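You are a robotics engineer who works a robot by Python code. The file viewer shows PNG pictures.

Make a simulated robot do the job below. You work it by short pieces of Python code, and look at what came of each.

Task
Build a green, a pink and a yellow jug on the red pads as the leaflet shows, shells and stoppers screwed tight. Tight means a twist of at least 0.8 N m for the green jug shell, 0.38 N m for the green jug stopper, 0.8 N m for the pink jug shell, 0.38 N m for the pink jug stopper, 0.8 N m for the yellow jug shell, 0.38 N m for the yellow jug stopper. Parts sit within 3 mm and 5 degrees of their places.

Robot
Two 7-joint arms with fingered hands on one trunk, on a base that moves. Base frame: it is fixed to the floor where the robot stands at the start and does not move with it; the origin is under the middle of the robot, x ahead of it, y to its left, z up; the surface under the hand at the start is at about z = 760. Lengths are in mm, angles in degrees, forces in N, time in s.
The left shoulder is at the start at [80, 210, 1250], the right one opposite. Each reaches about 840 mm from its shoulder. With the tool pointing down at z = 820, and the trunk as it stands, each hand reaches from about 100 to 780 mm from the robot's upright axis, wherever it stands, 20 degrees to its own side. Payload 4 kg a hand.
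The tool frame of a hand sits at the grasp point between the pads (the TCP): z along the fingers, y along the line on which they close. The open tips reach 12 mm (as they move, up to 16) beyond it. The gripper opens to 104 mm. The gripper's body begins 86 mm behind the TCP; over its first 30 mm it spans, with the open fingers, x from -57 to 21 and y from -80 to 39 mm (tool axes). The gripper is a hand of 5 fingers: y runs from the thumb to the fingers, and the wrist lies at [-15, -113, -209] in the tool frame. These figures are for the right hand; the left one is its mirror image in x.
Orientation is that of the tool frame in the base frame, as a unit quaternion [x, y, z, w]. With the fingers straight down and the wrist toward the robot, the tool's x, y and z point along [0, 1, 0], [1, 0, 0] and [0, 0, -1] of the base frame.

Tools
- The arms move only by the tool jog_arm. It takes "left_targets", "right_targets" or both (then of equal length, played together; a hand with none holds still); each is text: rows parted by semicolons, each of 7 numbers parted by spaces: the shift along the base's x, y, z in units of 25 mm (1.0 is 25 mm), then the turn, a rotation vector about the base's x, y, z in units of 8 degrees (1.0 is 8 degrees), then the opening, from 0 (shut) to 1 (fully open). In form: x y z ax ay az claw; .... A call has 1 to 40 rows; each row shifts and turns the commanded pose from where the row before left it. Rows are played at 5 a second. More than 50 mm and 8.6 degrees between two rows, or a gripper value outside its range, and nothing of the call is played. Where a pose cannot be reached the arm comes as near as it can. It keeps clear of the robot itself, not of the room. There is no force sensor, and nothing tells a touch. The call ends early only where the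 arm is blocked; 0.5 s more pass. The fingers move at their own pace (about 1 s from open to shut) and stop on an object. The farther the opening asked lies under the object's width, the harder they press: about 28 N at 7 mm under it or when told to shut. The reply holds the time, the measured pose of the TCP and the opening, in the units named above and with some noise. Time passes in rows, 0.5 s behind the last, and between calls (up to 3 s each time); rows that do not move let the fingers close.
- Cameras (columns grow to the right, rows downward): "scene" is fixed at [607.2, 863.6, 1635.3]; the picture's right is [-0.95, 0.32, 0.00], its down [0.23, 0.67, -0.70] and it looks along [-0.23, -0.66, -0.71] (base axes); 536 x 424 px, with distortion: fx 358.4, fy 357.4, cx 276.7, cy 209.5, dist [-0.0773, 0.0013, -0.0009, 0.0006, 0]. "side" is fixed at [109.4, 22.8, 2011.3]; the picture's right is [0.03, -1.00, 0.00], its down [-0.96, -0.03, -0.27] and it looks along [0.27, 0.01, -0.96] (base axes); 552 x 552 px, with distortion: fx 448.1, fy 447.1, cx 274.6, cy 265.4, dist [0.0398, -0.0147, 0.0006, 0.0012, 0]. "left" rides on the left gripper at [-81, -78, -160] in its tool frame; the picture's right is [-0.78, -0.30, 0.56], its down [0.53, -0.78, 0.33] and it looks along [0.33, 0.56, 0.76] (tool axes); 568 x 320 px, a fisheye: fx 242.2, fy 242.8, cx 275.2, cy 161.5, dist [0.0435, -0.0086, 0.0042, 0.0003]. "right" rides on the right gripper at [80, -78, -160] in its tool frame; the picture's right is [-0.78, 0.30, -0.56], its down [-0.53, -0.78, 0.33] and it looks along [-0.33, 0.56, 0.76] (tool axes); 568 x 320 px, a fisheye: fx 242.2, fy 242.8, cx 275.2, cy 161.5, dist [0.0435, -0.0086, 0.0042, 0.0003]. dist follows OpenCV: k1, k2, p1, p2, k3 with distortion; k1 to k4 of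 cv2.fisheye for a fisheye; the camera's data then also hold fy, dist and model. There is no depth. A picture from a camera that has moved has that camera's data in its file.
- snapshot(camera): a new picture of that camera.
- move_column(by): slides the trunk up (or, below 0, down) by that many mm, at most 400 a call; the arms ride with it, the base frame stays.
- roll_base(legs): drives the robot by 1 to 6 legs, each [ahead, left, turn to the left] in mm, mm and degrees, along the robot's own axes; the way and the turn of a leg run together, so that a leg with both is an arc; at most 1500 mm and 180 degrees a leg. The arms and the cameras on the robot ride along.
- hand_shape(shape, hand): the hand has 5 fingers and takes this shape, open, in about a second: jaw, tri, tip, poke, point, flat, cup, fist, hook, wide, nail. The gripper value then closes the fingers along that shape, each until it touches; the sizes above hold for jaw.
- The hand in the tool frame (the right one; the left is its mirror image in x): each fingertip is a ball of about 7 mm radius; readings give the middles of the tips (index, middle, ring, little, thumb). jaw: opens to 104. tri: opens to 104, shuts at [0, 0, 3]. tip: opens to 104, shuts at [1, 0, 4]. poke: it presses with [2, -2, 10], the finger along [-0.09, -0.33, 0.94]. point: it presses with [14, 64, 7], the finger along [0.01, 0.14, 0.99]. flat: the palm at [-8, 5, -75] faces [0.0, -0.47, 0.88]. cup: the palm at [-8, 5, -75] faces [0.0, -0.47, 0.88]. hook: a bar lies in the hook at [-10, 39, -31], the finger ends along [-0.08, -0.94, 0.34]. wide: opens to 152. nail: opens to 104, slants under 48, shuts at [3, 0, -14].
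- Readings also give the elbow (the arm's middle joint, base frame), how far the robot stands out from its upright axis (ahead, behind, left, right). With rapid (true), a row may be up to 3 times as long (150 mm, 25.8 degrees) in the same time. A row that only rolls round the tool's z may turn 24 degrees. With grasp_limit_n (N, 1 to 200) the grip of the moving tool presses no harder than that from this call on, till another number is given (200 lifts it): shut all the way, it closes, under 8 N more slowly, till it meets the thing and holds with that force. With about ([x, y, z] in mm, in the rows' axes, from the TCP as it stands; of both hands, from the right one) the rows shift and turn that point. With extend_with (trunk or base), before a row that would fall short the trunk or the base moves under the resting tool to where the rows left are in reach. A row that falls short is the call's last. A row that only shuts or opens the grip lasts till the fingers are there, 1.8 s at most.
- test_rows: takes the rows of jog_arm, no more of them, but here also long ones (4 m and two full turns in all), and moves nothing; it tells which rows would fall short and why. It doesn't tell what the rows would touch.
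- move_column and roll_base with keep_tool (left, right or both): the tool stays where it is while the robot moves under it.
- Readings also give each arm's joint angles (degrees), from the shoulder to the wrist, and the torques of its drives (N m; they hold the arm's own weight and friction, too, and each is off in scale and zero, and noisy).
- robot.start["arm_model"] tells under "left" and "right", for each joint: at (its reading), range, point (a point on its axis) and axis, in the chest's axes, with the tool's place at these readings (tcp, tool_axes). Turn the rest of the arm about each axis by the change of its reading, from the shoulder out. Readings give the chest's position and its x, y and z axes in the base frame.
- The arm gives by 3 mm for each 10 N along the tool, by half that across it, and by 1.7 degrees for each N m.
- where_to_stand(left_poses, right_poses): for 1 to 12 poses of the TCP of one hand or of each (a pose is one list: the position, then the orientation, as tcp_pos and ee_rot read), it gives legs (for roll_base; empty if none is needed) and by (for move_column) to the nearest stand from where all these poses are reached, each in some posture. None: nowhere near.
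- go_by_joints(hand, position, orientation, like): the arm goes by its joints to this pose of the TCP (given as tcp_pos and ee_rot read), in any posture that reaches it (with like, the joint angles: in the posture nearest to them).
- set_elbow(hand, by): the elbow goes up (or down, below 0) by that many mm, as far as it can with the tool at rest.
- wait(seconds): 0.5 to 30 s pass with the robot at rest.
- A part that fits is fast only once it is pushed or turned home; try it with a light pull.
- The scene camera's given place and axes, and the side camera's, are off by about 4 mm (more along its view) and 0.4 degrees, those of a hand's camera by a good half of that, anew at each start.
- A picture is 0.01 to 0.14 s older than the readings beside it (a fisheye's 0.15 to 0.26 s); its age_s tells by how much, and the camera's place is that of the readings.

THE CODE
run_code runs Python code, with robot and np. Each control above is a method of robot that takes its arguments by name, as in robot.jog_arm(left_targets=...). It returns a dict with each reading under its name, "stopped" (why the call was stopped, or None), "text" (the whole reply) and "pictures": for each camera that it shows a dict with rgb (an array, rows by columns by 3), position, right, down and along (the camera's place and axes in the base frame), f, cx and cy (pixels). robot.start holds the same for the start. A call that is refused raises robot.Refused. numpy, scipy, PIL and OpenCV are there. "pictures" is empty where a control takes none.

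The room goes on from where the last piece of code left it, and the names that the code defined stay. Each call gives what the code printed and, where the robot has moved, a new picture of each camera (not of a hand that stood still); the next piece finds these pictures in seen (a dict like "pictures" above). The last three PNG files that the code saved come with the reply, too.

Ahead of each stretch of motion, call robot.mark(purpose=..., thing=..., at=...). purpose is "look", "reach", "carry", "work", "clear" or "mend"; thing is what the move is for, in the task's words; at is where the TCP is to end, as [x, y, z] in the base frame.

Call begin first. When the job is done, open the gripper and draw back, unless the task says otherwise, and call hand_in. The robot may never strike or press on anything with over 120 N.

Request:
begin()

```text
The code runs in /workdir/runs/start0.
t: 0.0
left_tcp_pos: [469.8, 394.5, 1148.5]
left_ee_rot: [0.707, 0.707, -0.002, 0.0]
left_grip_width: 103.5
left_shape: jaw
left_fingertips: [[-6.3, 57.7, 2.7], [11.3, 59.5, 4.0], [27.7, 58.6, 0.2], [42.7, 57.2, -18.5], [-0.3, -59.3, 1.7]]
left_joint angles: [52.5, 60.7, -21.0, 99.9, 44.3, -115.4, -1.5]
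left_joint torques: [-0.46, 12.73, 2.51, 1.8, 0.02, 0.94, 0.01]
left_elbow: [229.2, 415.5, 1087.6]
right_tcp_pos: [425.8, -37.4, 1098.0]
right_ee_rot: [0.707, 0.707, -0.001, 0.0]
right_grip_width: 103.3
right_shape: jaw
right_fingertips: [[5.8, 57.4, 3.0], [-11.3, 59.1, 4.5], [-27.7, 59.0, -0.3], [-42.6, 56.5, -19.3], [0.2, -59.4, 1.9]]
right_joint angles: [-57.7, 48.0, 27.6, 116.0, -43.9, -115.4, -3.0]
right_joint torques: [0.57, 10.22, -2.31, 2.61, 0.09, 0.85, 0.0]
right_elbow: [186.6, -26.2, 1033.7]
trunk travel left (down, up): [-625.0, 215.0]
robot x, y, heading: [-0.3, 1.8, 0.1]
stands out: [547.0, 270.0, 484.0, 300.0]
chest position: [2.7, 2.4, 1250.3]
chest axes: [[1.0, 0.0, -0.0023], [0.0, 1.0, -0.0015], [0.0023, 0.0015, 1.0]]
at 0 s; pictures: scene, right, left, side
```

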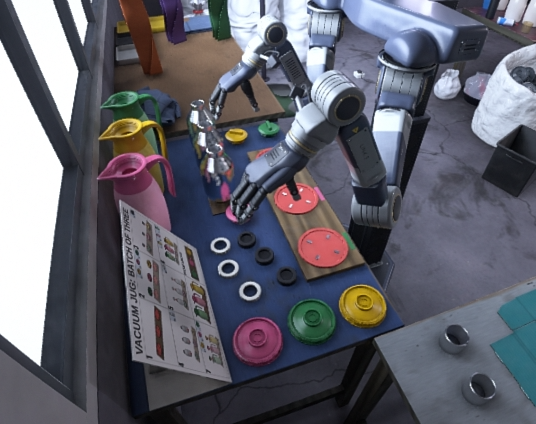

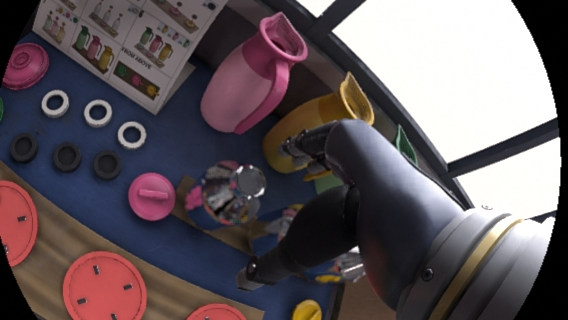

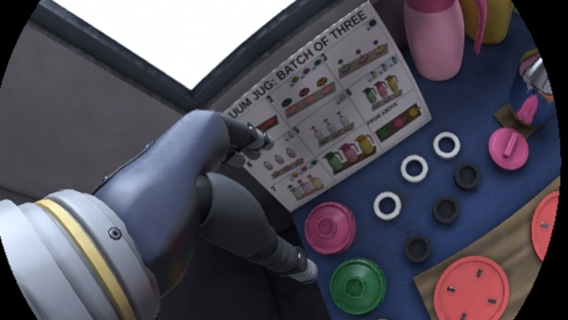

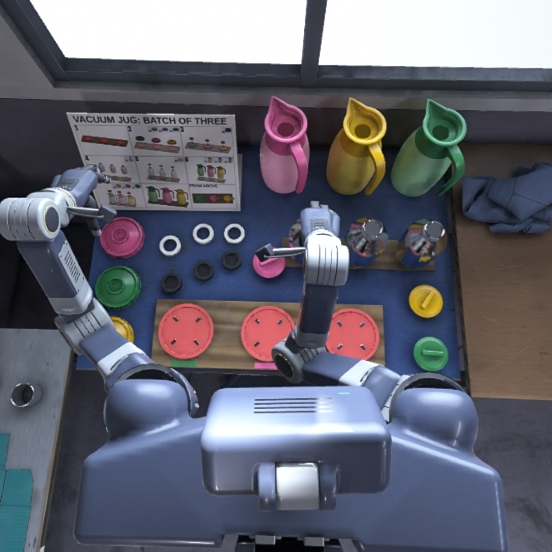

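```python
import cv2, os
from PIL import Image
print(os.getcwd())
P=robot.start['pictures']
for k,v in P.items():
    print(k,{a:(b if a!='rgb' else b.shape) for a,b in v.items()})
print([k for k in robot.start.keys()])
print(robot.start['arm_model'])
def crop(p,box,s,name):
    im=p['rgb'] if isinstance(p,dict) else p
    x0,y0,x1,y1=box
    c=cv2.resize(im[y0:y1,x0:x1],None,fx=s,fy=s,interpolation=cv2.INTER_CUBIC)
    Image.fromarray(c).save(name)
crop(P['side'],(60,105,250,220),7,'a.png')
crop(P['left'],(210,0,450,220),5,'b.png')
crop(P['right'],(20,0,240,120),6,'c.png')
```

```text
/workdir/runs/start0
scene {'position': array([ 607.2,  863.6, 1635.3]), 'right': array([-0.9463,  0.3233,  0.    ]), 'down': array([ 0.2301,  0.6736, -0.7024]), 'along': array([-0.2271, -0.6647, -0.7118]), 'f': 358.4, 'cx': 276.7, 'cy': 209.5, 'fy': 357.4, 'dist': array([-0.0773,  0.0013, -0.0009,  0.0006,  0.    ]), 'model': 'radial', 'age_s': 0.062, 'rgb': (424, 536, 3)}
right {'position': array([ 348.4,   42. , 1257.6]), 'right': array([ 0.2969, -0.775 ,  0.5579]), 'down': array([-0.7767, -0.536 , -0.3311]), 'along': array([ 0.5556, -0.3349, -0.761 ]), 'f': 242.2, 'cx': 275.2, 'cy': 161.5, 'fy': 242.8, 'dist': array([ 0.0435, -0.0086,  0.0042,  0.0003]), 'model': 'fisheye', 'age_s': 0.231, 'rgb': (320, 568, 3)}
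left {'position': array([ 391.9,  312.5, 1309.3]), 'right': array([-0.2969, -0.7766, -0.5556]), 'down': array([-0.7772,  0.5346, -0.332 ]), 'along': array([ 0.5549,  0.3332, -0.7623]), 'f': 242.2, 'cx': 275.2, 'cy': 161.5, 'fy': 242.8, 'dist': array([ 0.0435, -0.0086,  0.0042,  0.0003]), 'model': 'fisheye', 'age_s': 0.169, 'rgb': (320, 568, 3)}
side {'position': array([ 109.4,   22.8, 2011.3]), 'right': array([ 0.031 , -0.9995,  0.    ]), 'down': array([-0.9627, -0.0299, -0.2688]), 'along': array([ 0.2687,  0.0083, -0.9632]), 'f': 448.1, 'cx': 274.6, 'cy': 265.4, 'fy': 447.1, 'dist': array([ 0.0398, -0.0147,  0.0006,  0.0012,  0.    ]), 'model': 'radial', 'age_s': 0.103, 'rgb': (552, 552, 3)}
['stopped', 'text', 't', 'left_tcp_pos', 'left_ee_rot', 'left_grip_width', 'left_shape', 'left_fingertips', 'left_joint angles', 'left_joint torques', 'left_elbow', 'right_tcp_pos', 'right_ee_rot', 'right_grip_width', 'right_shape', 'right_fingertips', 'right_joint angles', 'right_joint torques', 'right_elbow', 'trunk travel left (down, up)', 'robot x, y, heading', 'stands out', 'chest position', 'chest axes', 'pictures', 'arm_model']
{'left': {'at': [52.52, 60.68, -20.96, 99.93, 44.31, -115.4, -1.54], 'range': [[-107.0, 107.0], [-66.0, 124.0], [-147.0, 147.0], [2.0, 147.0], [-164.0, 164.0], [-115.0, 115.0], [-172.0, 172.0]], 'point': [[77.0, 208.0, 70.6], [77.2, 208.1, 0.6], [125.0, 270.5, -43.3], [225.4, 413.0, -162.0], [257.2, 401.1, -70.0], [351.1, 405.7, 111.1], [393.4, 405.8, 55.3]], 'axis': [[-0.0023, -0.0015, 1.0], [0.7936, -0.6084, 0.0009], [-0.5316, -0.6927, 0.4875], [0.6352, -0.7067, -0.3115], [-0.4603, -0.0225, -0.8875], [0.0214, -0.9997, 0.0143], [-0.6043, -0.0015, 0.7967]], 'slides': [False, False, False, False, False, False, False], 'tcp': [465.3, 391.0, -97.8], 'tool_axes':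 [[0.0, 1.0, 0.0019], [1.0, 0.0, 0.0031], [0.0031, 0.0019, -1.0]]}, 'right': {'at': [-57.75, 48.03, 27.57, 116.02, -43.9, -115.36, -2.97], 'range': [[-107.0, 107.0], [-66.0, 124.0], [-147.0, 147.0], [2.0, 147.0], [-164.0, 164.0], [-115.0, 115.0], [-172.0, 172.0]], 'point': [[77.0, -212.0, 70.0], [77.2, -211.9, 0.0], [113.0, -155.2, -60.1], [182.6, -28.0, -213.3], [213.4, -46.2, -122.0], [307.2, -56.1, 58.8], [349.5, -56.0, 3.1]], 'axis': [[0.0023, 0.0015, -1.0], [0.8457, -0.5337, 0.0011], [0.3983, 0.6298, -0.6669], [0.5853, -0.7343, -0.3439], [0.46, -0.0486, 0.8866], [-0.0412, -0.9986, -0.0333], [0.6046, 0.0016, -0.7965]], 'slides': [False, False, False, False, False, False, False], 'tcp': [421.4, -40.7, -150.0], 'tool_axes': [[0.0, 1.0, 0.002], [1.0, 0.0, 0.0035], [0.0035, 0.002, -1.0]]}}
at 0 s; pictures: a.png, b.png, c.png
```

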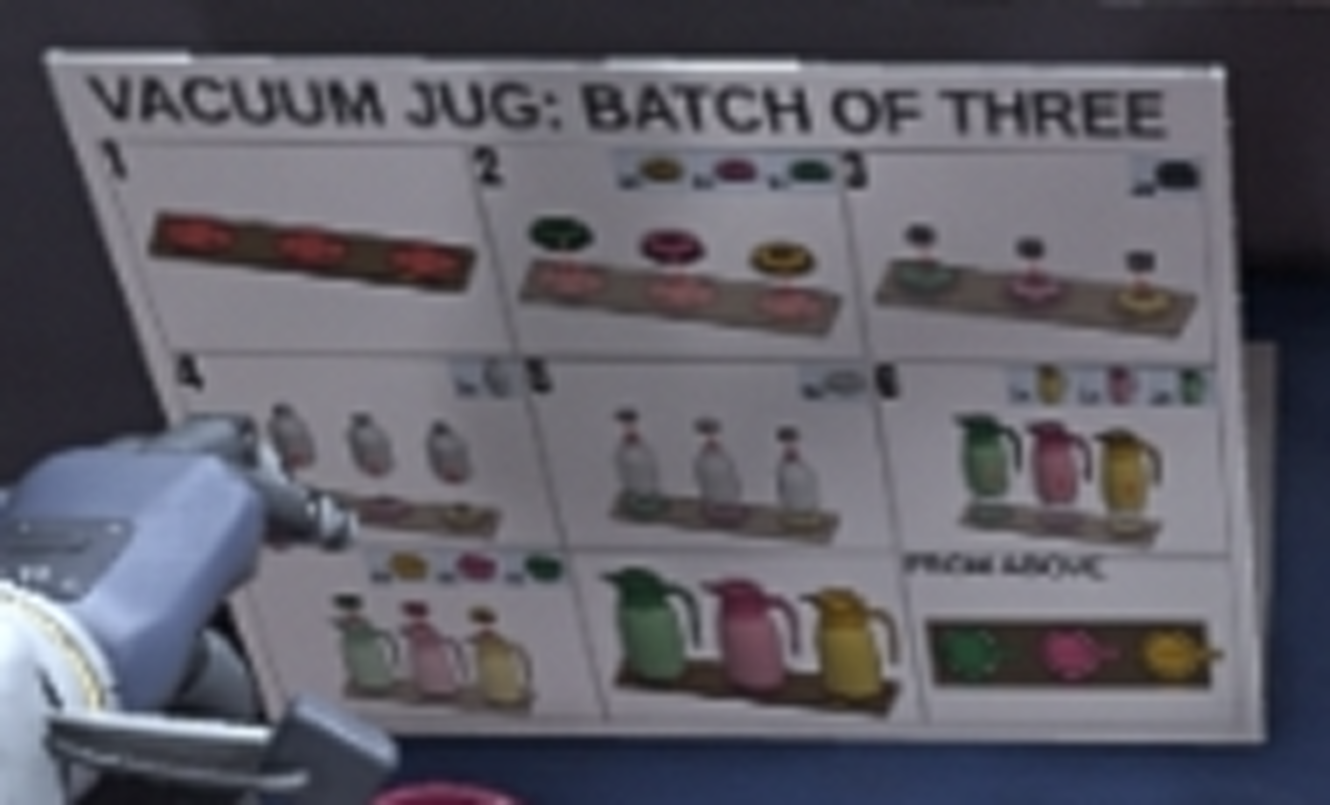

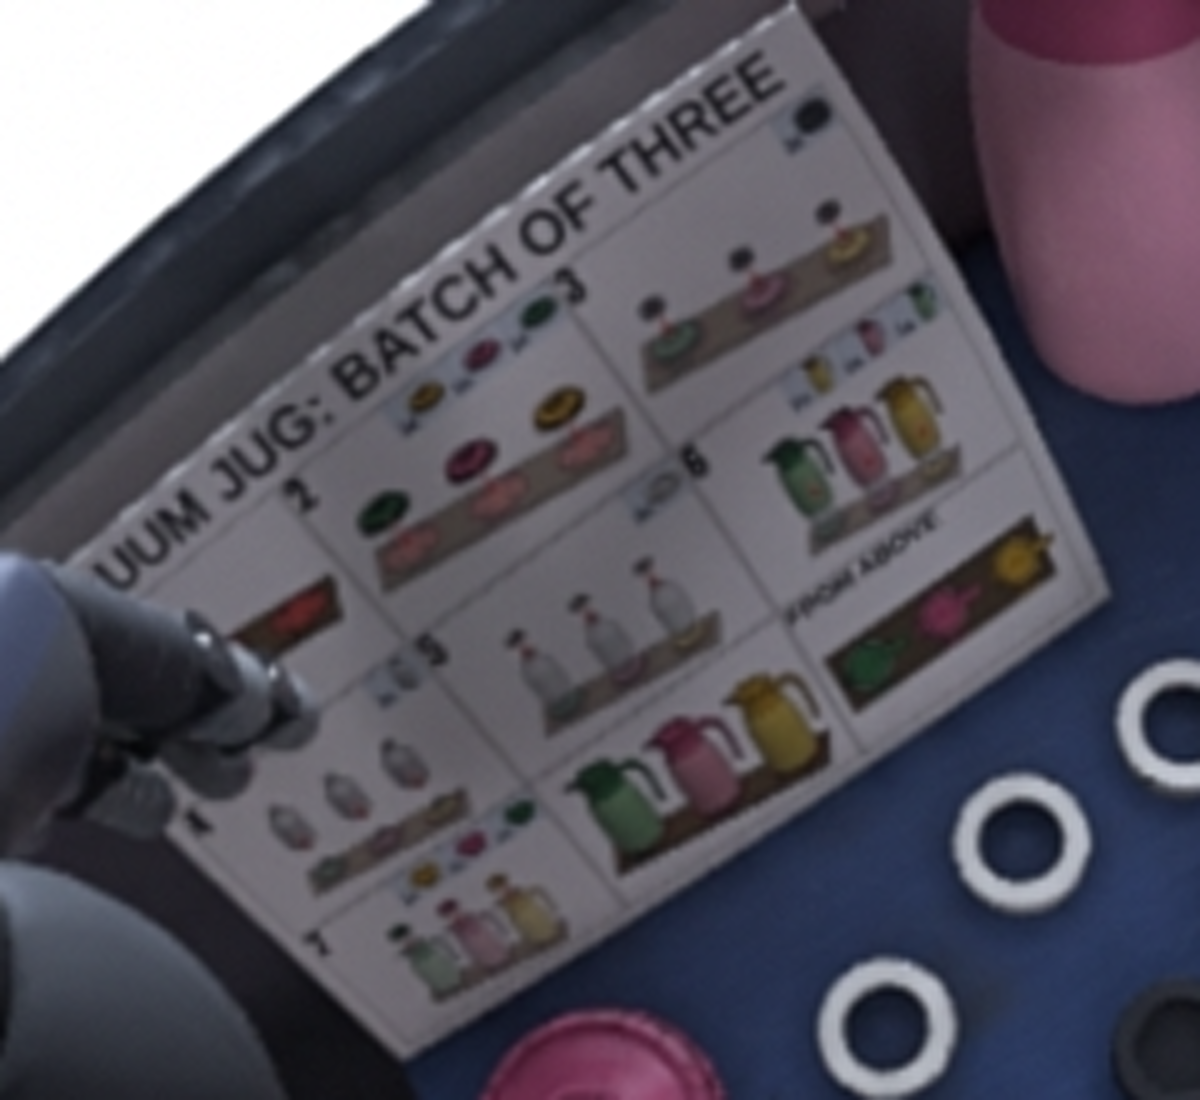

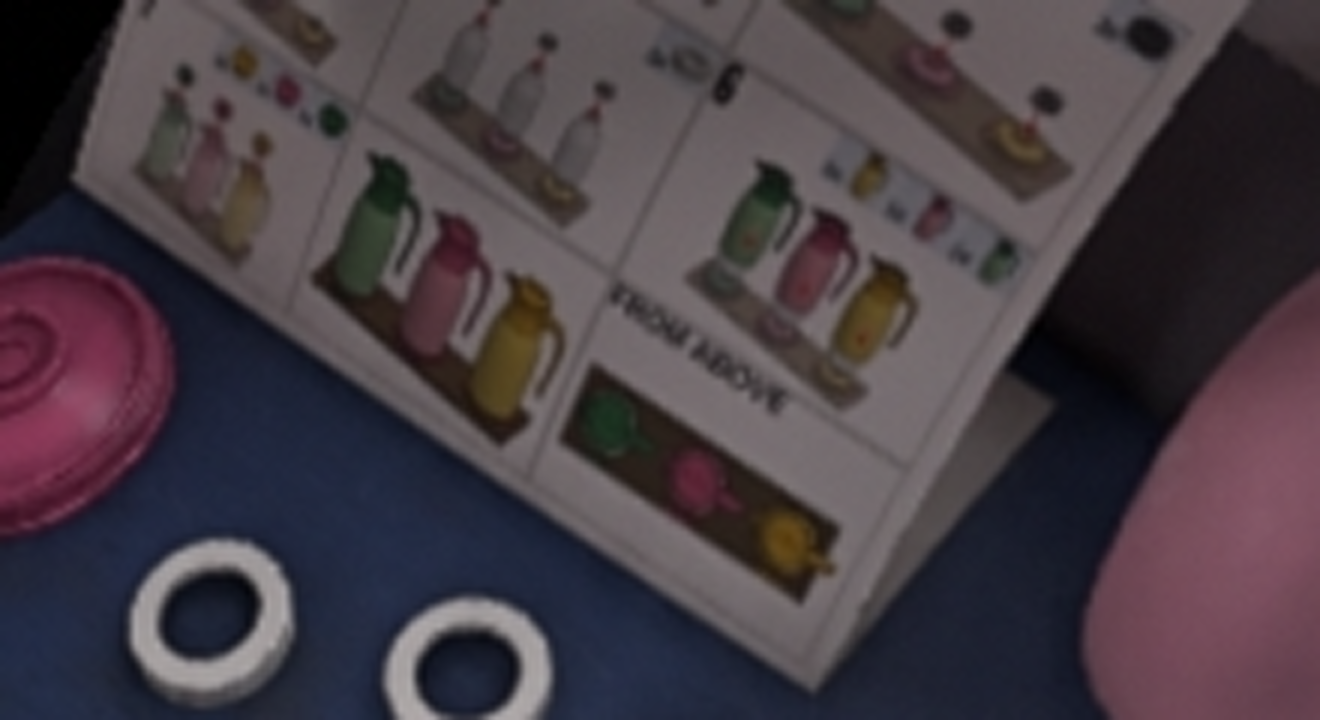

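```python
import time
def avg(cam,n=6):
    ims=[];ps=[]
    for i in range(n):
        r=robot.snapshot(camera=cam); p=r['pictures'][cam]; ims.append(p['rgb'].astype(np.float32)); ps.append(p)
    q=dict(ps[-1]); q['rgb']=np.clip(np.mean(ims,0)+0.5,0,255).astype(np.uint8); q['f32']=np.mean(ims,0)
    for k in ['position','right','down','along']:
        q[k]=np.mean([p[k] for p in ps],0)
    return q
t0=time.time()
A0={c:avg(c,8) for c in ['scene','side','left','right']}
print(time.time()-t0)
def crop(p,box,s,name,gam=1.0):
    im=p['rgb'] if isinstance(p,dict) else p
    x0,y0,x1,y1=box
    c=cv2.resize(im[y0:y1,x0:x1],None,fx=s,fy=s,interpolation=cv2.INTER_CUBIC)
    c=(255*(c/255.)**gam).astype(np.uint8)
    Image.fromarray(c).save(name)
crop(A0['side'],(80,190,290,380),6,'a.png',0.8)
crop(A0['side'],(250,85,480,380),5,'b.png',0.8)
crop(A0['scene'],(190,170,400,380),6,'c.png',0.8)
```

```text
12.068308353424072
at 0 s; pictures: a.png, b.png, c.png
```

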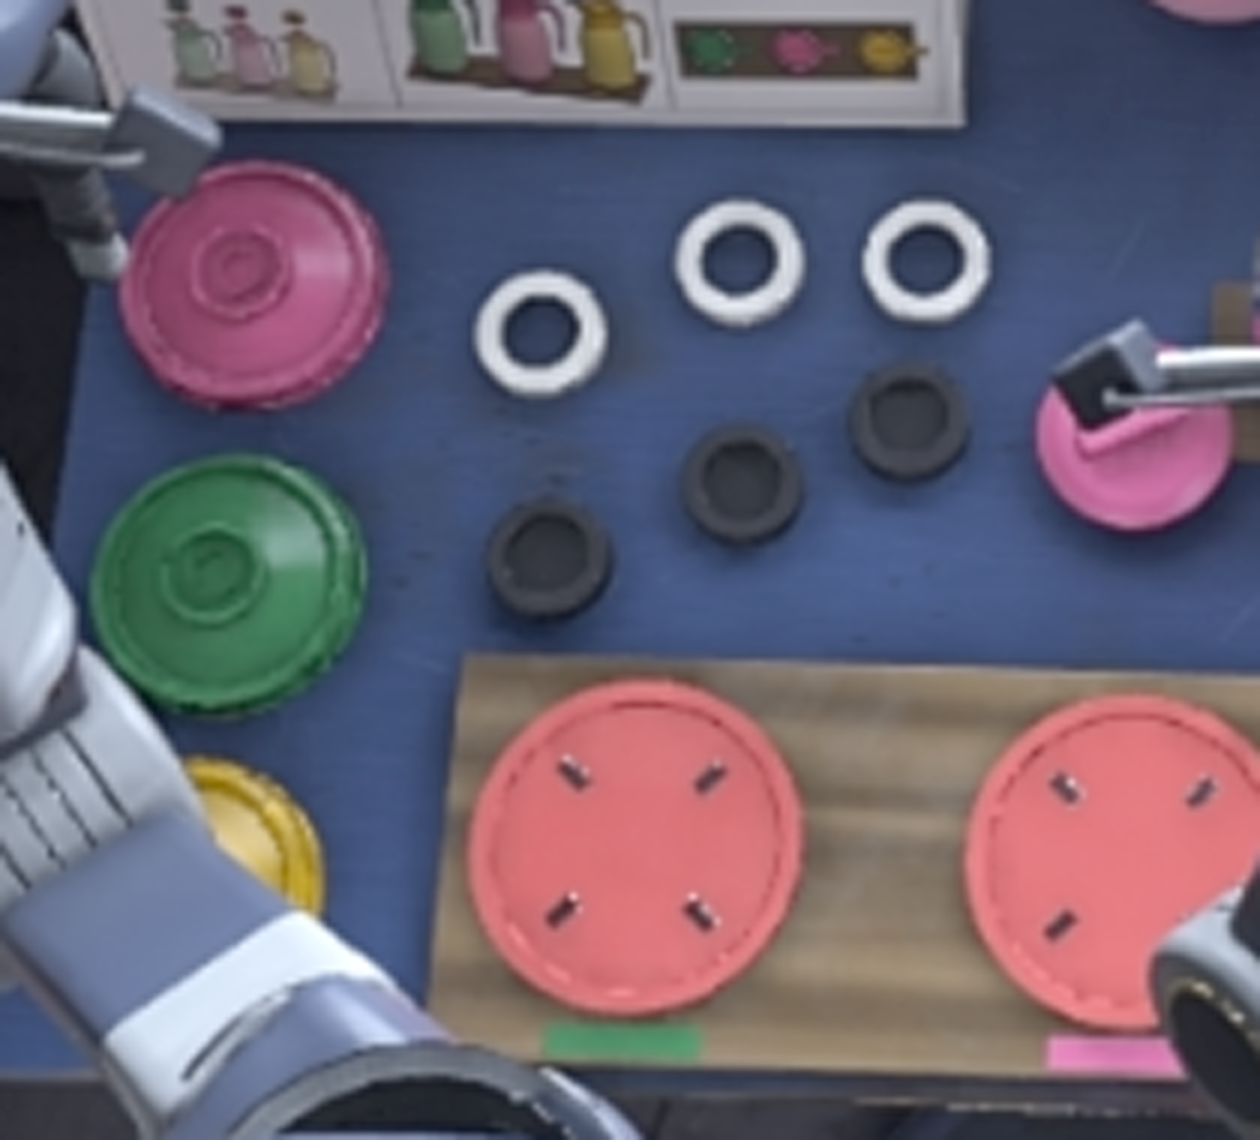

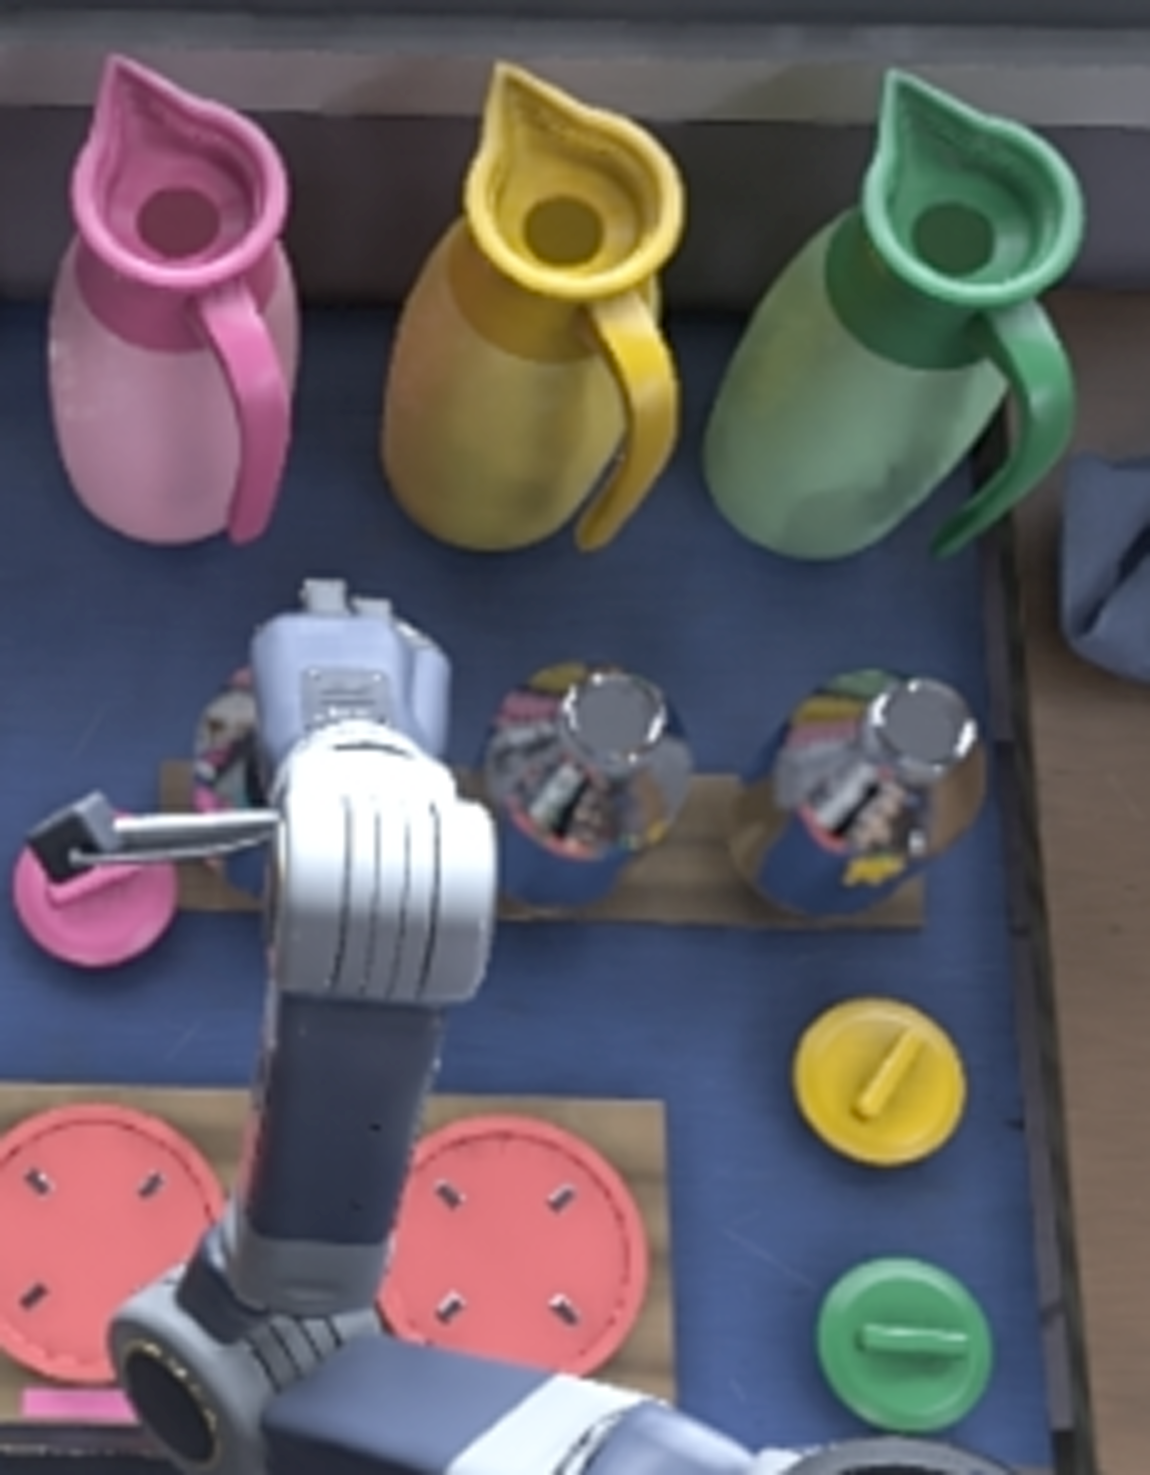

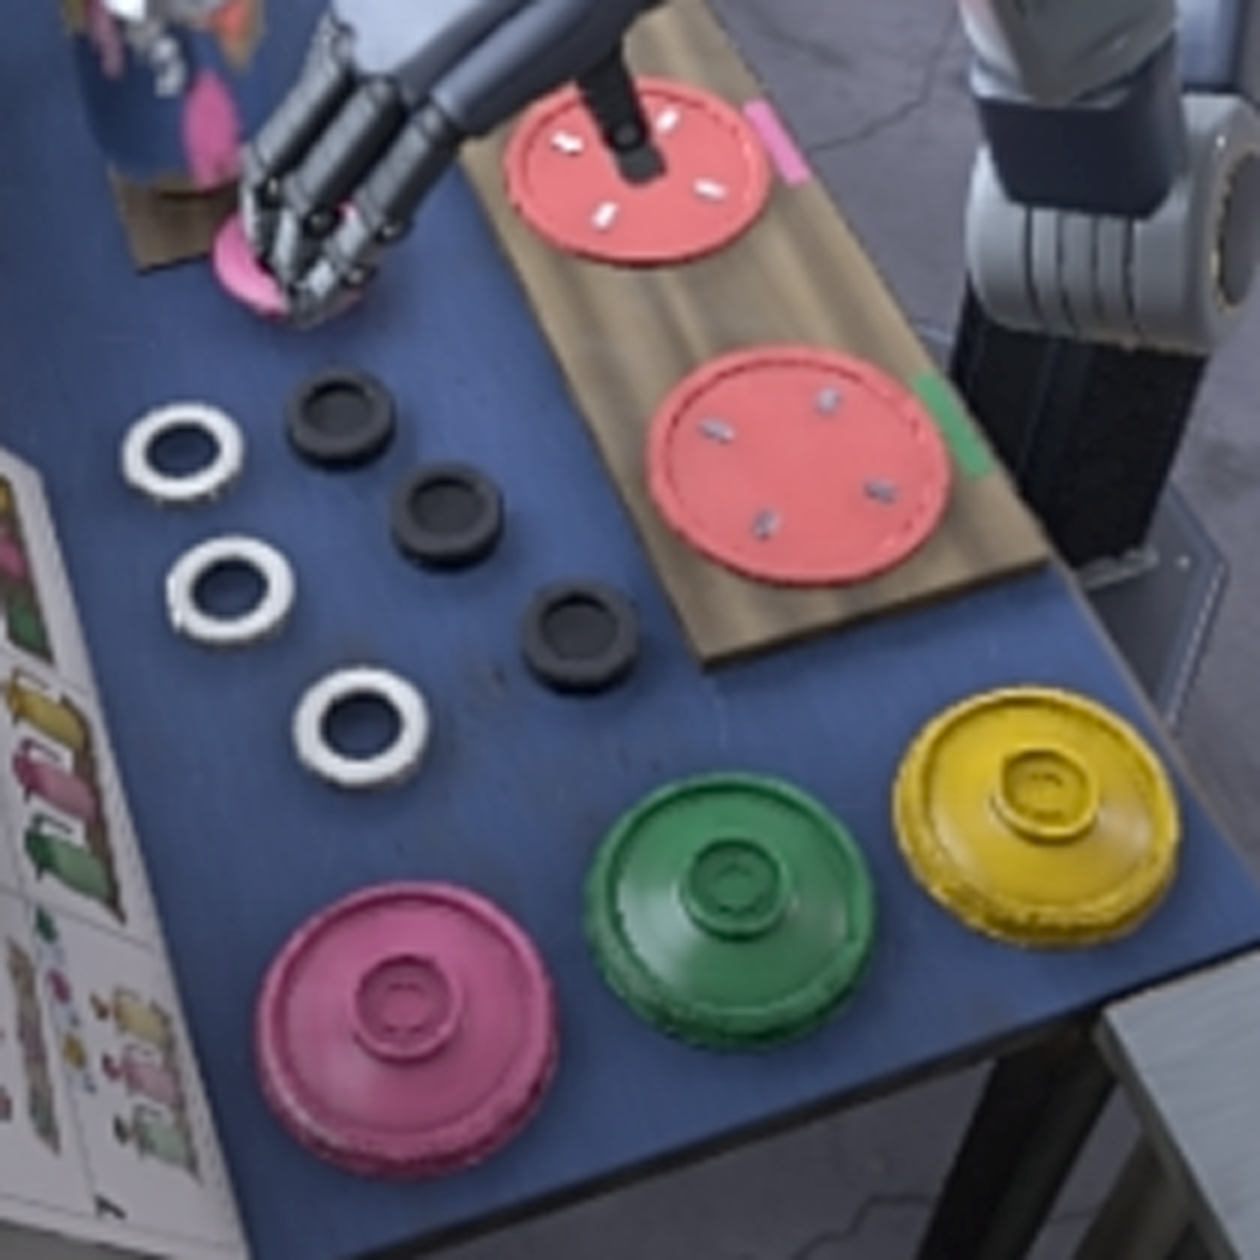

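```python
crop(A0['scene'],(90,80,300,240),6,'a.png',0.8)
crop(A0['left'],(290,110,568,320),5,'b.png',0.7)
crop(A0['right'],(0,90,330,320),4,'c.png',0.7)
```

```text
at 0 s; pictures: a.png, b.png, c.png
```

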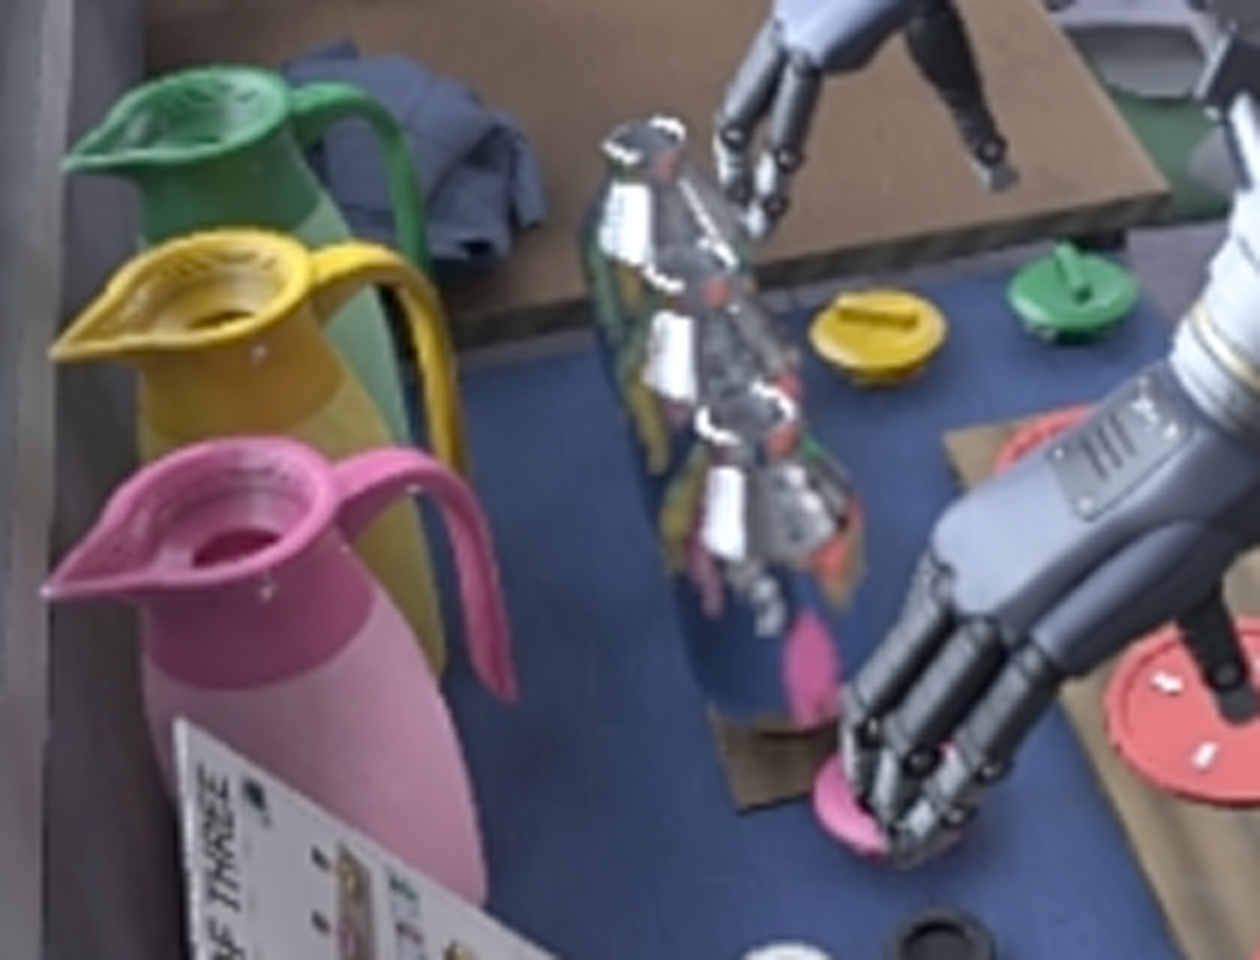

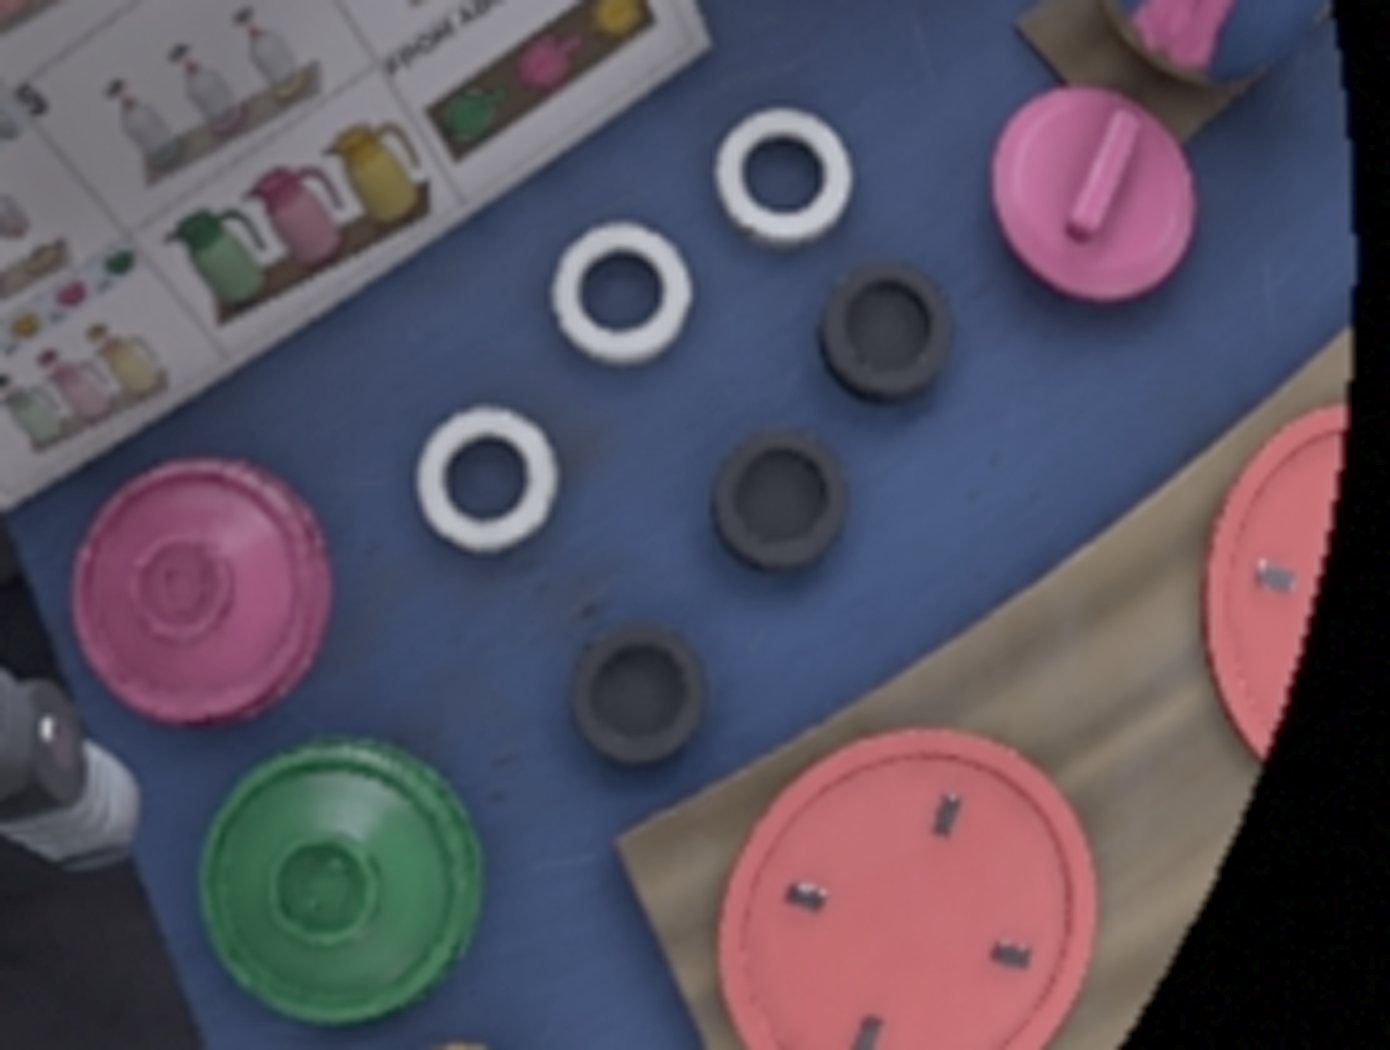

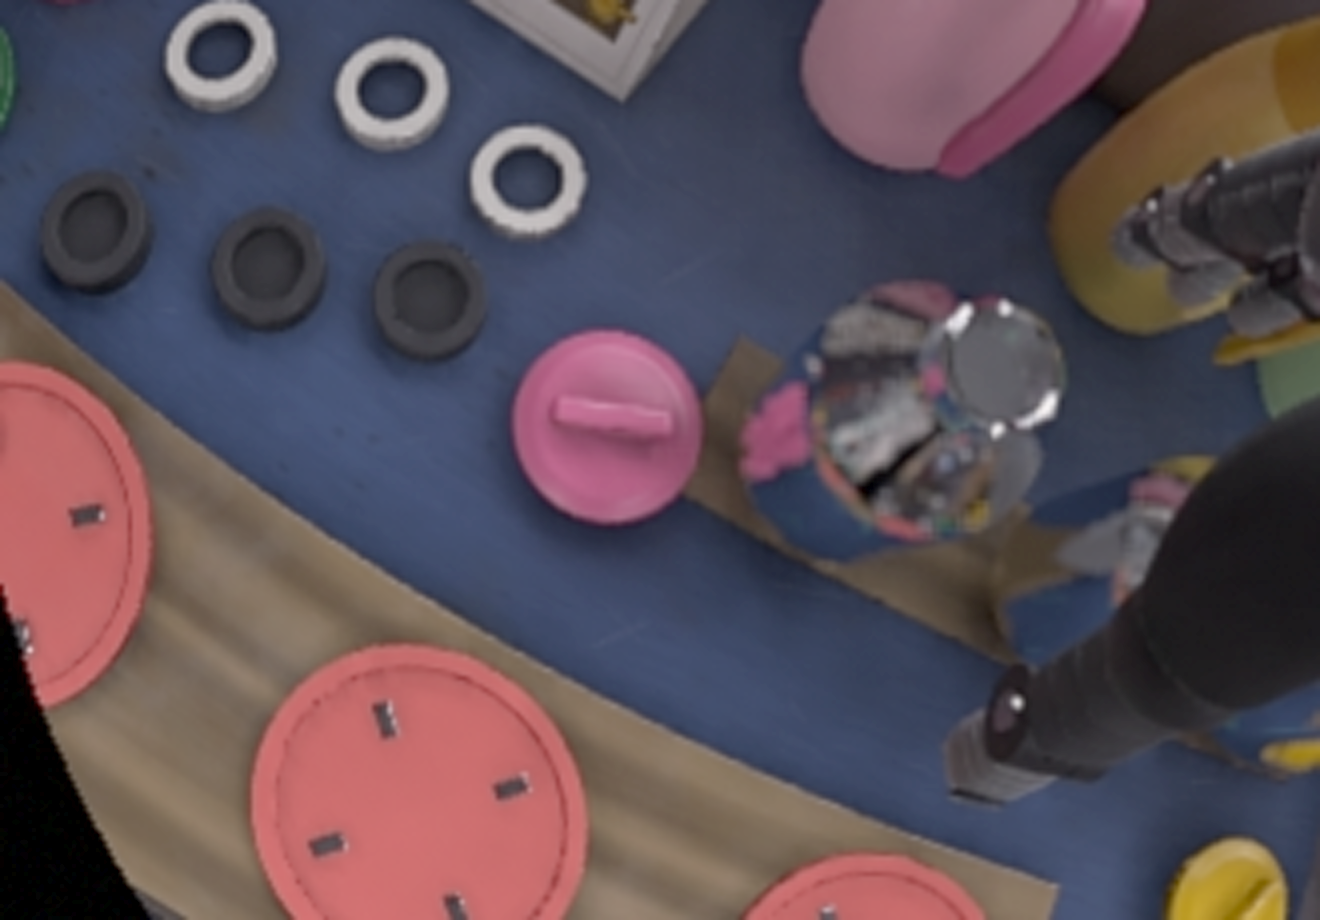

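```python
lib = r'''
import numpy as np, cv2
from PIL import Image
from scipy.spatial.transform import Rotation as Rot
from scipy.optimize import least_squares
from scipy import ndimage as ndi
def camR(p):
    R=np.array([p['right'],p['down'],p['along']],float).T
    u,s,vt=np.linalg.svd(R); return u@vt
def corr(p,d):
    # d: 3 shift (camera axes), 3 rot (deg, camera axes)
    q=dict(p); R=camR(p); q['position']=np.asarray(p['position'])+R@np.asarray(d[:3])
    R2=R@Rot.from_rotvec(np.radians(d[3:6])).as_matrix()
    q['right'],q['down'],q['along']=R2.T; return q
def proj(p,X):
    X=np.asarray(X,float); sh=X.shape[:-1]; X=X.reshape(-1,3)
    c=(X-p['position'])@camR(p); k=p['dist']
    if p['model']=='fisheye':
        r=np.hypot(c[:,0],c[:,1])+1e-12; th=np.arctan2(r,c[:,2]); t2=th*th
        td=th*(1+t2*(k[0]+t2*(k[1]+t2*(k[2]+t2*k[3]))))
        x=c[:,0]/r*td; y=c[:,1]/r*td
    else:
        a=c[:,0]/c[:,2]; b=c[:,1]/c[:,2]; r2=a*a+b*b; g=1+r2*(k[0]+r2*(k[1]+r2*k[4]))
        x=a*g+2*k[2]*a*b+k[3]*(r2+2*a*a); y=b*g+k[2]*(r2+2*b*b)+2*k[3]*a*b
    return np.stack([p['f']*x+p['cx'],p['fy']*y+p['cy']],-1).reshape(sh+(2,))
def ray(p,uv):
    uv=np.asarray(uv,float); sh=uv.shape[:-1]; uv=uv.reshape(-1,2); k=p['dist']
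    x=(uv[:,0]-p['cx'])/p['f']; y=(uv[:,1]-p['cy'])/p['fy']
    if p['model']=='fisheye':
        td=np.hypot(x,y)+1e-12; th=td.copy()
        for i in range(20):
            t2=th*th; th=td/(1+t2*(k[0]+t2*(k[1]+t2*(k[2]+t2*k[3]))))
        d=np.stack([x/td*np.sin(th),y/td*np.sin(th),np.cos(th)],-1)
    else:
        a=x.copy(); b=y.copy()
        for i in range(20):
            r2=a*a+b*b; g=1+r2*(k[0]+r2*(k[1]+r2*k[4]))
            a,b=(x-2*k[2]*a*b-k[3]*(r2+2*a*a))/g,(y-k[2]*(r2+2*b*b)-2*k[3]*a*b)/g
        d=np.stack([a,b,np.ones_like(a)],-1); d/=np.linalg.norm(d,axis=1)[:,None]
    return (d@camR(p).T).reshape(sh+(3,))
def onz(p,uv,z):
    d=ray(p,uv); t=(z-p['position'][2])/d[...,2]; return p['position']+d*t[...,None]
def tri(obs):
    A=np.zeros((3,3)); b=np.zeros(3)
    for p,uv in obs:
        d=ray(p,uv); M=np.eye(3)-np.outer(d,d); A+=M; b+=M@p['position']
    X=np.linalg.solve(A,b)
    return X,[np.round(proj(p,X)-uv,1).tolist() for p,uv in obs]
def un(o,s,XY): return np.array(o)+(np.array(XY,float)+0.5)/s-0.5
def circ(c,r,n=72,a0=0,a1=360):
    a=np.radians(np.linspace(a0,a1,n,endpoint=(a1-a0)<360)); return np.array(c,float)+r*np.stack([np.cos(a),np.sin(a),0*a],-1)
def show(p,box,s,name,curves=(),gam=0.8,pts=()):
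    im=p['rgb']; x0,y0,x1,y1=[int(v) for v in box]
    x0=max(x0,0);y0=max(y0,0)
    c=cv2.resize(im[y0:y1,x0:x1],None,fx=s,fy=s,interpolation=cv2.INTER_CUBIC)
    c=np.ascontiguousarray((255*(c/255.)**gam).astype(np.uint8))
    cols=[(0,255,255),(255,255,0),(0,255,0),(255,0,0),(255,255,255),(0,0,255)]
    for i,C in enumerate(curves):
        uv=(proj(p,C)-[x0,y0]+0.5)*s-0.5
        for u in uv.reshape(-1,2):
            if np.all(np.abs(u)<1e4): cv2.circle(c,(int(round(u[0])),int(round(u[1]))),1,cols[i%6],-1)
    for u in pts:
        u=(np.array(u)-[x0,y0]+0.5)*s-0.5; cv2.circle(c,(int(round(u[0])),int(round(u[1]))),2,(255,0,0),-1)
    if name: Image.fromarray(c).save(name)
    return c
def ortho(p,c,h,s=4,curves=(),gam=0.8):
    # top view on plane z=c[2], x up, y left
    n=int(2*h*s); g=(np.arange(n)+0.5)/s-h
    X=np.zeros((n,n,3)); X[...,0]=c[0]-g[:,None]; X[...,1]=c[1]-g[None,:]; X[...,2]=c[2]
    uv=proj(p,X).astype(np.float32)
    im=cv2.remap(p['rgb'],uv[...,0],uv[...,1],cv2.INTER_CUBIC)
    im=np.ascontiguousarray((255*(im/255.)**gam).astype(np.uint8))
    cols=[(0,255,255),(255,255,0),(0,255,0),(255,0,0),(255,255,255),(0,0,255)]
    for i,C in enumerate(curves):
        C=np.asarray(C,float).reshape(-1,3); d=C-p['position']; Q=p['position']+d*((c[2]-p['position'][2])/d[:,2])[:,None]
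        for q in Q: cv2.circle(im,(int(round((c[1]-q[1]+h)*s-.5)),int(round((c[0]-q[0]+h)*s-.5))),1,cols[i%6],-1)
    return im
def save(name,ims,ncol=None):
    ncol=ncol or len(ims); H=max(i.shape[0] for i in ims); W=max(i.shape[1] for i in ims)
    nr=(len(ims)+ncol-1)//ncol; o=np.zeros((H*nr,W*ncol,3),np.uint8)
    for k,i in enumerate(ims): o[(k//ncol)*H:(k//ncol)*H+i.shape[0],(k%ncol)*W:(k%ncol)*W+i.shape[1]]=i
    Image.fromarray(o).save(name)
'''
open('lib.py','w').write(lib); exec(lib)
np.set_printoptions(precision=2,suppress=True,linewidth=160)
O={}
def add(cam,o,s,d):
    for k,v in d.items(): O.setdefault(k,{})[cam]=un(o,s,v)
add('side',(80,190),6,dict(w1=(541,333),w2=(740,262),w3=(927,261),b1=(549,556),b2=(743,484),b3=(910,420),gpp=(573,774),gpm=(711,778),gmp=(563,911),gmm=(700,913),ppp=(1065,789),ppm=(1201,792),pmp=(1060,926),bc=(464,655),lc=(965,127)))
add('scene',(190,170),6,dict(w1=(362,725),w2=(231,589),w3=(183,451),b1=(580,629),b2=(447,511),b3=(341,412),gpp=(765,525),gpm=(716,430),gmp=(880,490),gmm=(828,400),ppp=(603,216),ppm=(566,142),pmp=(710,189),pmm=(666,120),bc=(703,660)))
add('left',(290,110),5,dict(w1=(487,478),w2=(622,293),w3=(783,176),b1=(639,692),b2=(780,497),b3=(886,326),gpp=(806,896),gpm=(947,815),gmm=(1010,955),gmp=(868,1035),ppp=(1275,577),bc=(617,838),lc=(711,45)))
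add('right',(0,90),4,dict(w1=(221,51),w2=(392,89),w3=(528,178),b1=(95,226),b2=(268,262),b3=(429,295),gpm=(87,516),ppp=(385,720),ppm=(512,787),pmp=(328,845),pmm=(455,908),lc=(622,100),bc2=(1056,884),rc=(742,338)))
add('side',(250,85),5,dict(bc2=(664,1102),rc=(161,762),spP=(113,57),spY=(499,62),spG=(891,70),hP=(243,543),f1=(614,714),f2=(926,722)))
add('scene',(90,80),6,dict(bc2=(944,433),rc=(738,810),spP=(42,593),spY=(51,356),spG=(62,164),hP=(510,700)))
add('left',(290,110),5,dict(rc=(1017,22)))
add('side',(60,105),7,dict(ltr=(1223,70),ltl=(46,53)))
add('scene',(90,80),6,dict(ltr=(178,720)))
add('left',(210,0),5,dict(ltr=(793,2)))
for k,v in O.items():
    if len(v)>1:
        X,e=tri([(A0[c],uv) for c,uv in v.items()]); print(k,X,list(v),e)
```

```text
w1 [508.62 336.18 776.02] ['side', 'scene', 'left', 'right'] [[1.0, -0.9], [-1.2, 0.5], [1.8, 2.7], [-0.9, -1.4]]
w2 [547.2  243.64 778.16] ['side', 'scene', 'left', 'right'] [[0.6, -0.9], [-0.9, 0.4], [2.0, 2.1], [-0.9, -1.2]]
w3 [549.99 153.48 779.54] ['side', 'scene', 'left', 'right'] [[0.4, -0.9], [-0.7, 0.4], [2.2, 1.7], [-0.7, -1.2]]
b1 [397.49 321.65 779.86] ['side', 'scene', 'left', 'right'] [[0.8, -1.0], [-1.4, 0.8], [1.9, 2.7], [-1.2, -0.8]]
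b2 [435.74 233.88 780.63] ['side', 'scene', 'left', 'right'] [[0.5, -1.2], [-1.3, 0.5], [2.0, 2.8], [-1.0, -0.5]]
b3 [468.72 157.12 783.35] ['side', 'scene', 'left', 'right'] [[0.3, -1.1], [-1.2, 0.5], [2.5, 2.6], [-0.8, -0.9]]
gpp [293.5  299.71 790.11] ['side', 'scene', 'left'] [[0.4, -1.1], [-1.3, 0.6], [1.0, 3.5]]
gpm [293.01 236.06 788.2 ] ['side', 'scene', 'left', 'right'] [[0.8, -0.8], [-1.2, 1.0], [2.0, 2.9], [-1.0, -0.9]]
gmp [231.34 298.84 789.44] ['side', 'scene', 'left'] [[0.3, -1.0], [-1.4, 0.9], [1.3, 3.4]]
gmm [231.89 237.59 790.42] ['side', 'scene', 'left'] [[0.2, -0.9], [-1.3, 0.9], [1.6, 3.2]]
ppp [293.49  74.72 790.33] ['side', 'scene', 'left', 'right'] [[0.6, -1.1], [-0.9, 0.9], [2.5, 2.5], [-0.8, -0.7]]
ppm [291.65  12.97 795.28] ['side', 'scene', 'right'] [[0.5, -0.5], [-0.4, 0.2], [-1.4, 1.1]]
pmp [228.91  74.19 793.35] ['side', 'scene', 'right'] [[0.6, -0.2], [-0.8, 0.3], [-1.9, 1.2]]
bc [348.86 357.08 782.13] ['side', 'scene', 'left'] [[0.4, -1.1], [-1.3, 0.4], [0.8, 3.4]]
lc [626.18 139.96 767.77] ['side', 'left', 'right'] [[0.3, -1.1], [1.1, 2.0], [0.3, -0.9]]
pmm [231.4   13.33 795.01] ['scene', 'right'] [[-0.7, 0.2], [-0.8, 1.2]]
bc2 [ 346.91 -264.99  790.65] ['right', 'side', 'scene'] [[0.8, 1.4], [-0.6, -0.4], [-0.3, 0.4]]
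rc [544.35  13.72 773.72] ['right', 'side', 'scene', 'left'] [[-0.5, -1.5], [0.5, -0.9], [-0.4, 0.4], [2.2, 1.8]]
spP [ 823.44   50.63 1040.65] ['side', 'scene'] [[0.2, -0.9], [0.9, 0.3]]
spY [ 824.46 -141.93 1040.99] ['side', 'scene'] [[0.1, -0.5], [0.4, 0.2]]
spG [ 821.69 -334.47 1045.13] ['side', 'scene'] [[0.2, -0.7], [0.4, 0.2]]
hP [646.71 -27.33 853.62] ['side', 'scene'] [[0.2, -0.5], [0.5, 0.2]]
ltr [ 771.01  144.35 1034.32] ['side', 'scene', 'left'] [[-0.2, -0.6], [0.1, -0.1], [0.6, 0.5]]
at 0 s; pictures: none, as the robot has not moved
```

```python
cams=['side','scene','left','right']
keys=[k for k,v in O.items() if len(v)>1]
X0=np.array([tri([(A0[c],uv) for c,uv in O[k].items()])[0] for k in keys])
sig={'side':[3,3,5,.3,.3,.3],'scene':[3,3,5,.3,.3,.3],'left':[2,2,3,.3,.3,.3],'right':[2,2,3,.3,.3,.3]}
groups=[['w1','w2','w3'],['b1','b2','b3'],['gpp','gpm','gmp','gmm','ppp','ppm','pmp','pmm'],['bc','bc2'],['spP','spY','spG']]
def res(v):
    D=v[:24].reshape(4,6); X=v[24:].reshape(-1,3); r=[]
    C={c:corr(A0[c],D[i]) for i,c in enumerate(cams)}
    for i,c in enumerate(cams): r+=list(D[i]/sig[c])
    for j,k in enumerate(keys):
        for c,uv in O[k].items(): r+=list((proj(C[c],X[j])-uv)/0.3)
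    for g in groups:
        z=np.array([X[keys.index(k),2] for k in g]); r+=list((z-z.mean())/0.2)
    return np.array(r)
s=least_squares(res,np.r_[np.zeros(24),X0.ravel()],loss='soft_l1')
D=s.x[:24].reshape(4,6); print(D, s.cost)
CD={c:D[i] for i,c in enumerate(cams)}
C0={c:corr(A0[c],CD[c]) for c in cams}
XP={k:s.x[24:].reshape(-1,3)[j] for j,k in enumerate(keys)}
for k in keys: print(k,XP[k],[np.round(proj(C0[c],XP[k])-uv,1).tolist() for c,uv in O[k].items()])
```

```text
[[ 2.64  0.54 -1.23  0.13 -0.02  0.08]
 [-2.36 -0.49  1.9  -0.44 -0.12 -0.01]
 [-0.1   2.32 -0.11 -0.31  0.19  0.11]
 [-0.07 -1.21 -0.1   0.07 -0.03 -0.  ]] 22.881959556619
w1 [510.95 338.24 770.21] [[0.2, -0.0], [-0.1, -0.0], [0.2, 0.1], [-0.2, -0.4]]
w2 [550.34 245.12 770.24] [[-0.1, -0.0], [-0.0, 0.1], [0.0, -0.1], [-0.1, 0.1]]
w3 [553.5  154.01 770.25] [[-0.2, -0.0], [0.0, 0.2], [0.0, -0.2], [0.0, 0.2]]
b1 [398.98 323.62 774.43] [[-0.0, -0.1], [-0.1, 0.1], [0.1, -0.1], [-0.3, 0.1]]
b2 [437.82 235.22 774.43] [[-0.2, -0.4], [-0.2, -0.2], [-0.1, 0.0], [-0.1, 0.3]]
b3 [471.47 157.82 774.46] [[-0.3, -0.3], [-0.3, 0.1], [0.1, 0.3], [0.2, 0.2]]
gpp [294.13 300.3  782.92] [[0.2, 0.0], [-0.0, -0.2], [-0.2, 0.1]]
gpm [293.66 237.37 782.91] [[0.0, 0.2], [0.2, -0.1], [0.1, -0.0], [0.0, -0.3]]
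gmp [231.66 299.62 782.92] [[-0.0, 0.1], [-0.0, -0.0], [-0.0, -0.1]]
gmm [231.99 237.92 782.93] [[-0.1, 0.2], [0.0, 0.0], [-0.0, -0.2]]
ppp [293.88  74.62 782.91] [[0.1, -0.1], [0.4, -0.1], [0.1, 0.1], [0.0, -0.3]]
ppm [294.3   11.84 782.93] [[0.2, -0.0], [0.2, 0.1], [-0.0, -0.1]]
pmp [231.05  74.07 782.93] [[0.2, 0.2], [-0.1, 0.1], [-0.1, -0.1]]
bc [349.87 358.13 774.17] [[0.2, 0.0], [-0.1, -0.1], [-0.2, 0.1]]
lc [626.15 140.58 766.58] [[-0.6, 0.0], [0.0, -0.0], [0.2, 0.1]]
pmm [232.33  12.94 782.93] [[0.3, 0.1], [0.1, -0.1]]
bc2 [ 350.72 -272.21  774.17] [[0.2, 0.1], [-0.2, 0.1], [-0.2, 0.2]]
rc [548.09  11.89 762.92] [[0.0, -0.1], [0.3, -0.0], [0.2, -0.1], [-0.1, 0.2]]
spP [ 830.88   48.41 1032.7 ] [[0.1, -0.3], [0.3, 0.1]]
spY [ 832.02 -145.88 1032.67] [[-0.1, 0.0], [-0.1, -0.4]]
spG [ 831.12 -342.14 1032.71] [[0.0, 0.2], [-0.2, 0.1]]
hP [653.72 -29.91 842.31] [[0.1, -0.2], [0.2, 0.1]]
ltr [ 777.64  142.26 1025.53] [[0.1, 0.3], [-0.1, -0.1], [-0.1, -0.0]]
at 0 s; pictures: none, as the robot has not moved
```

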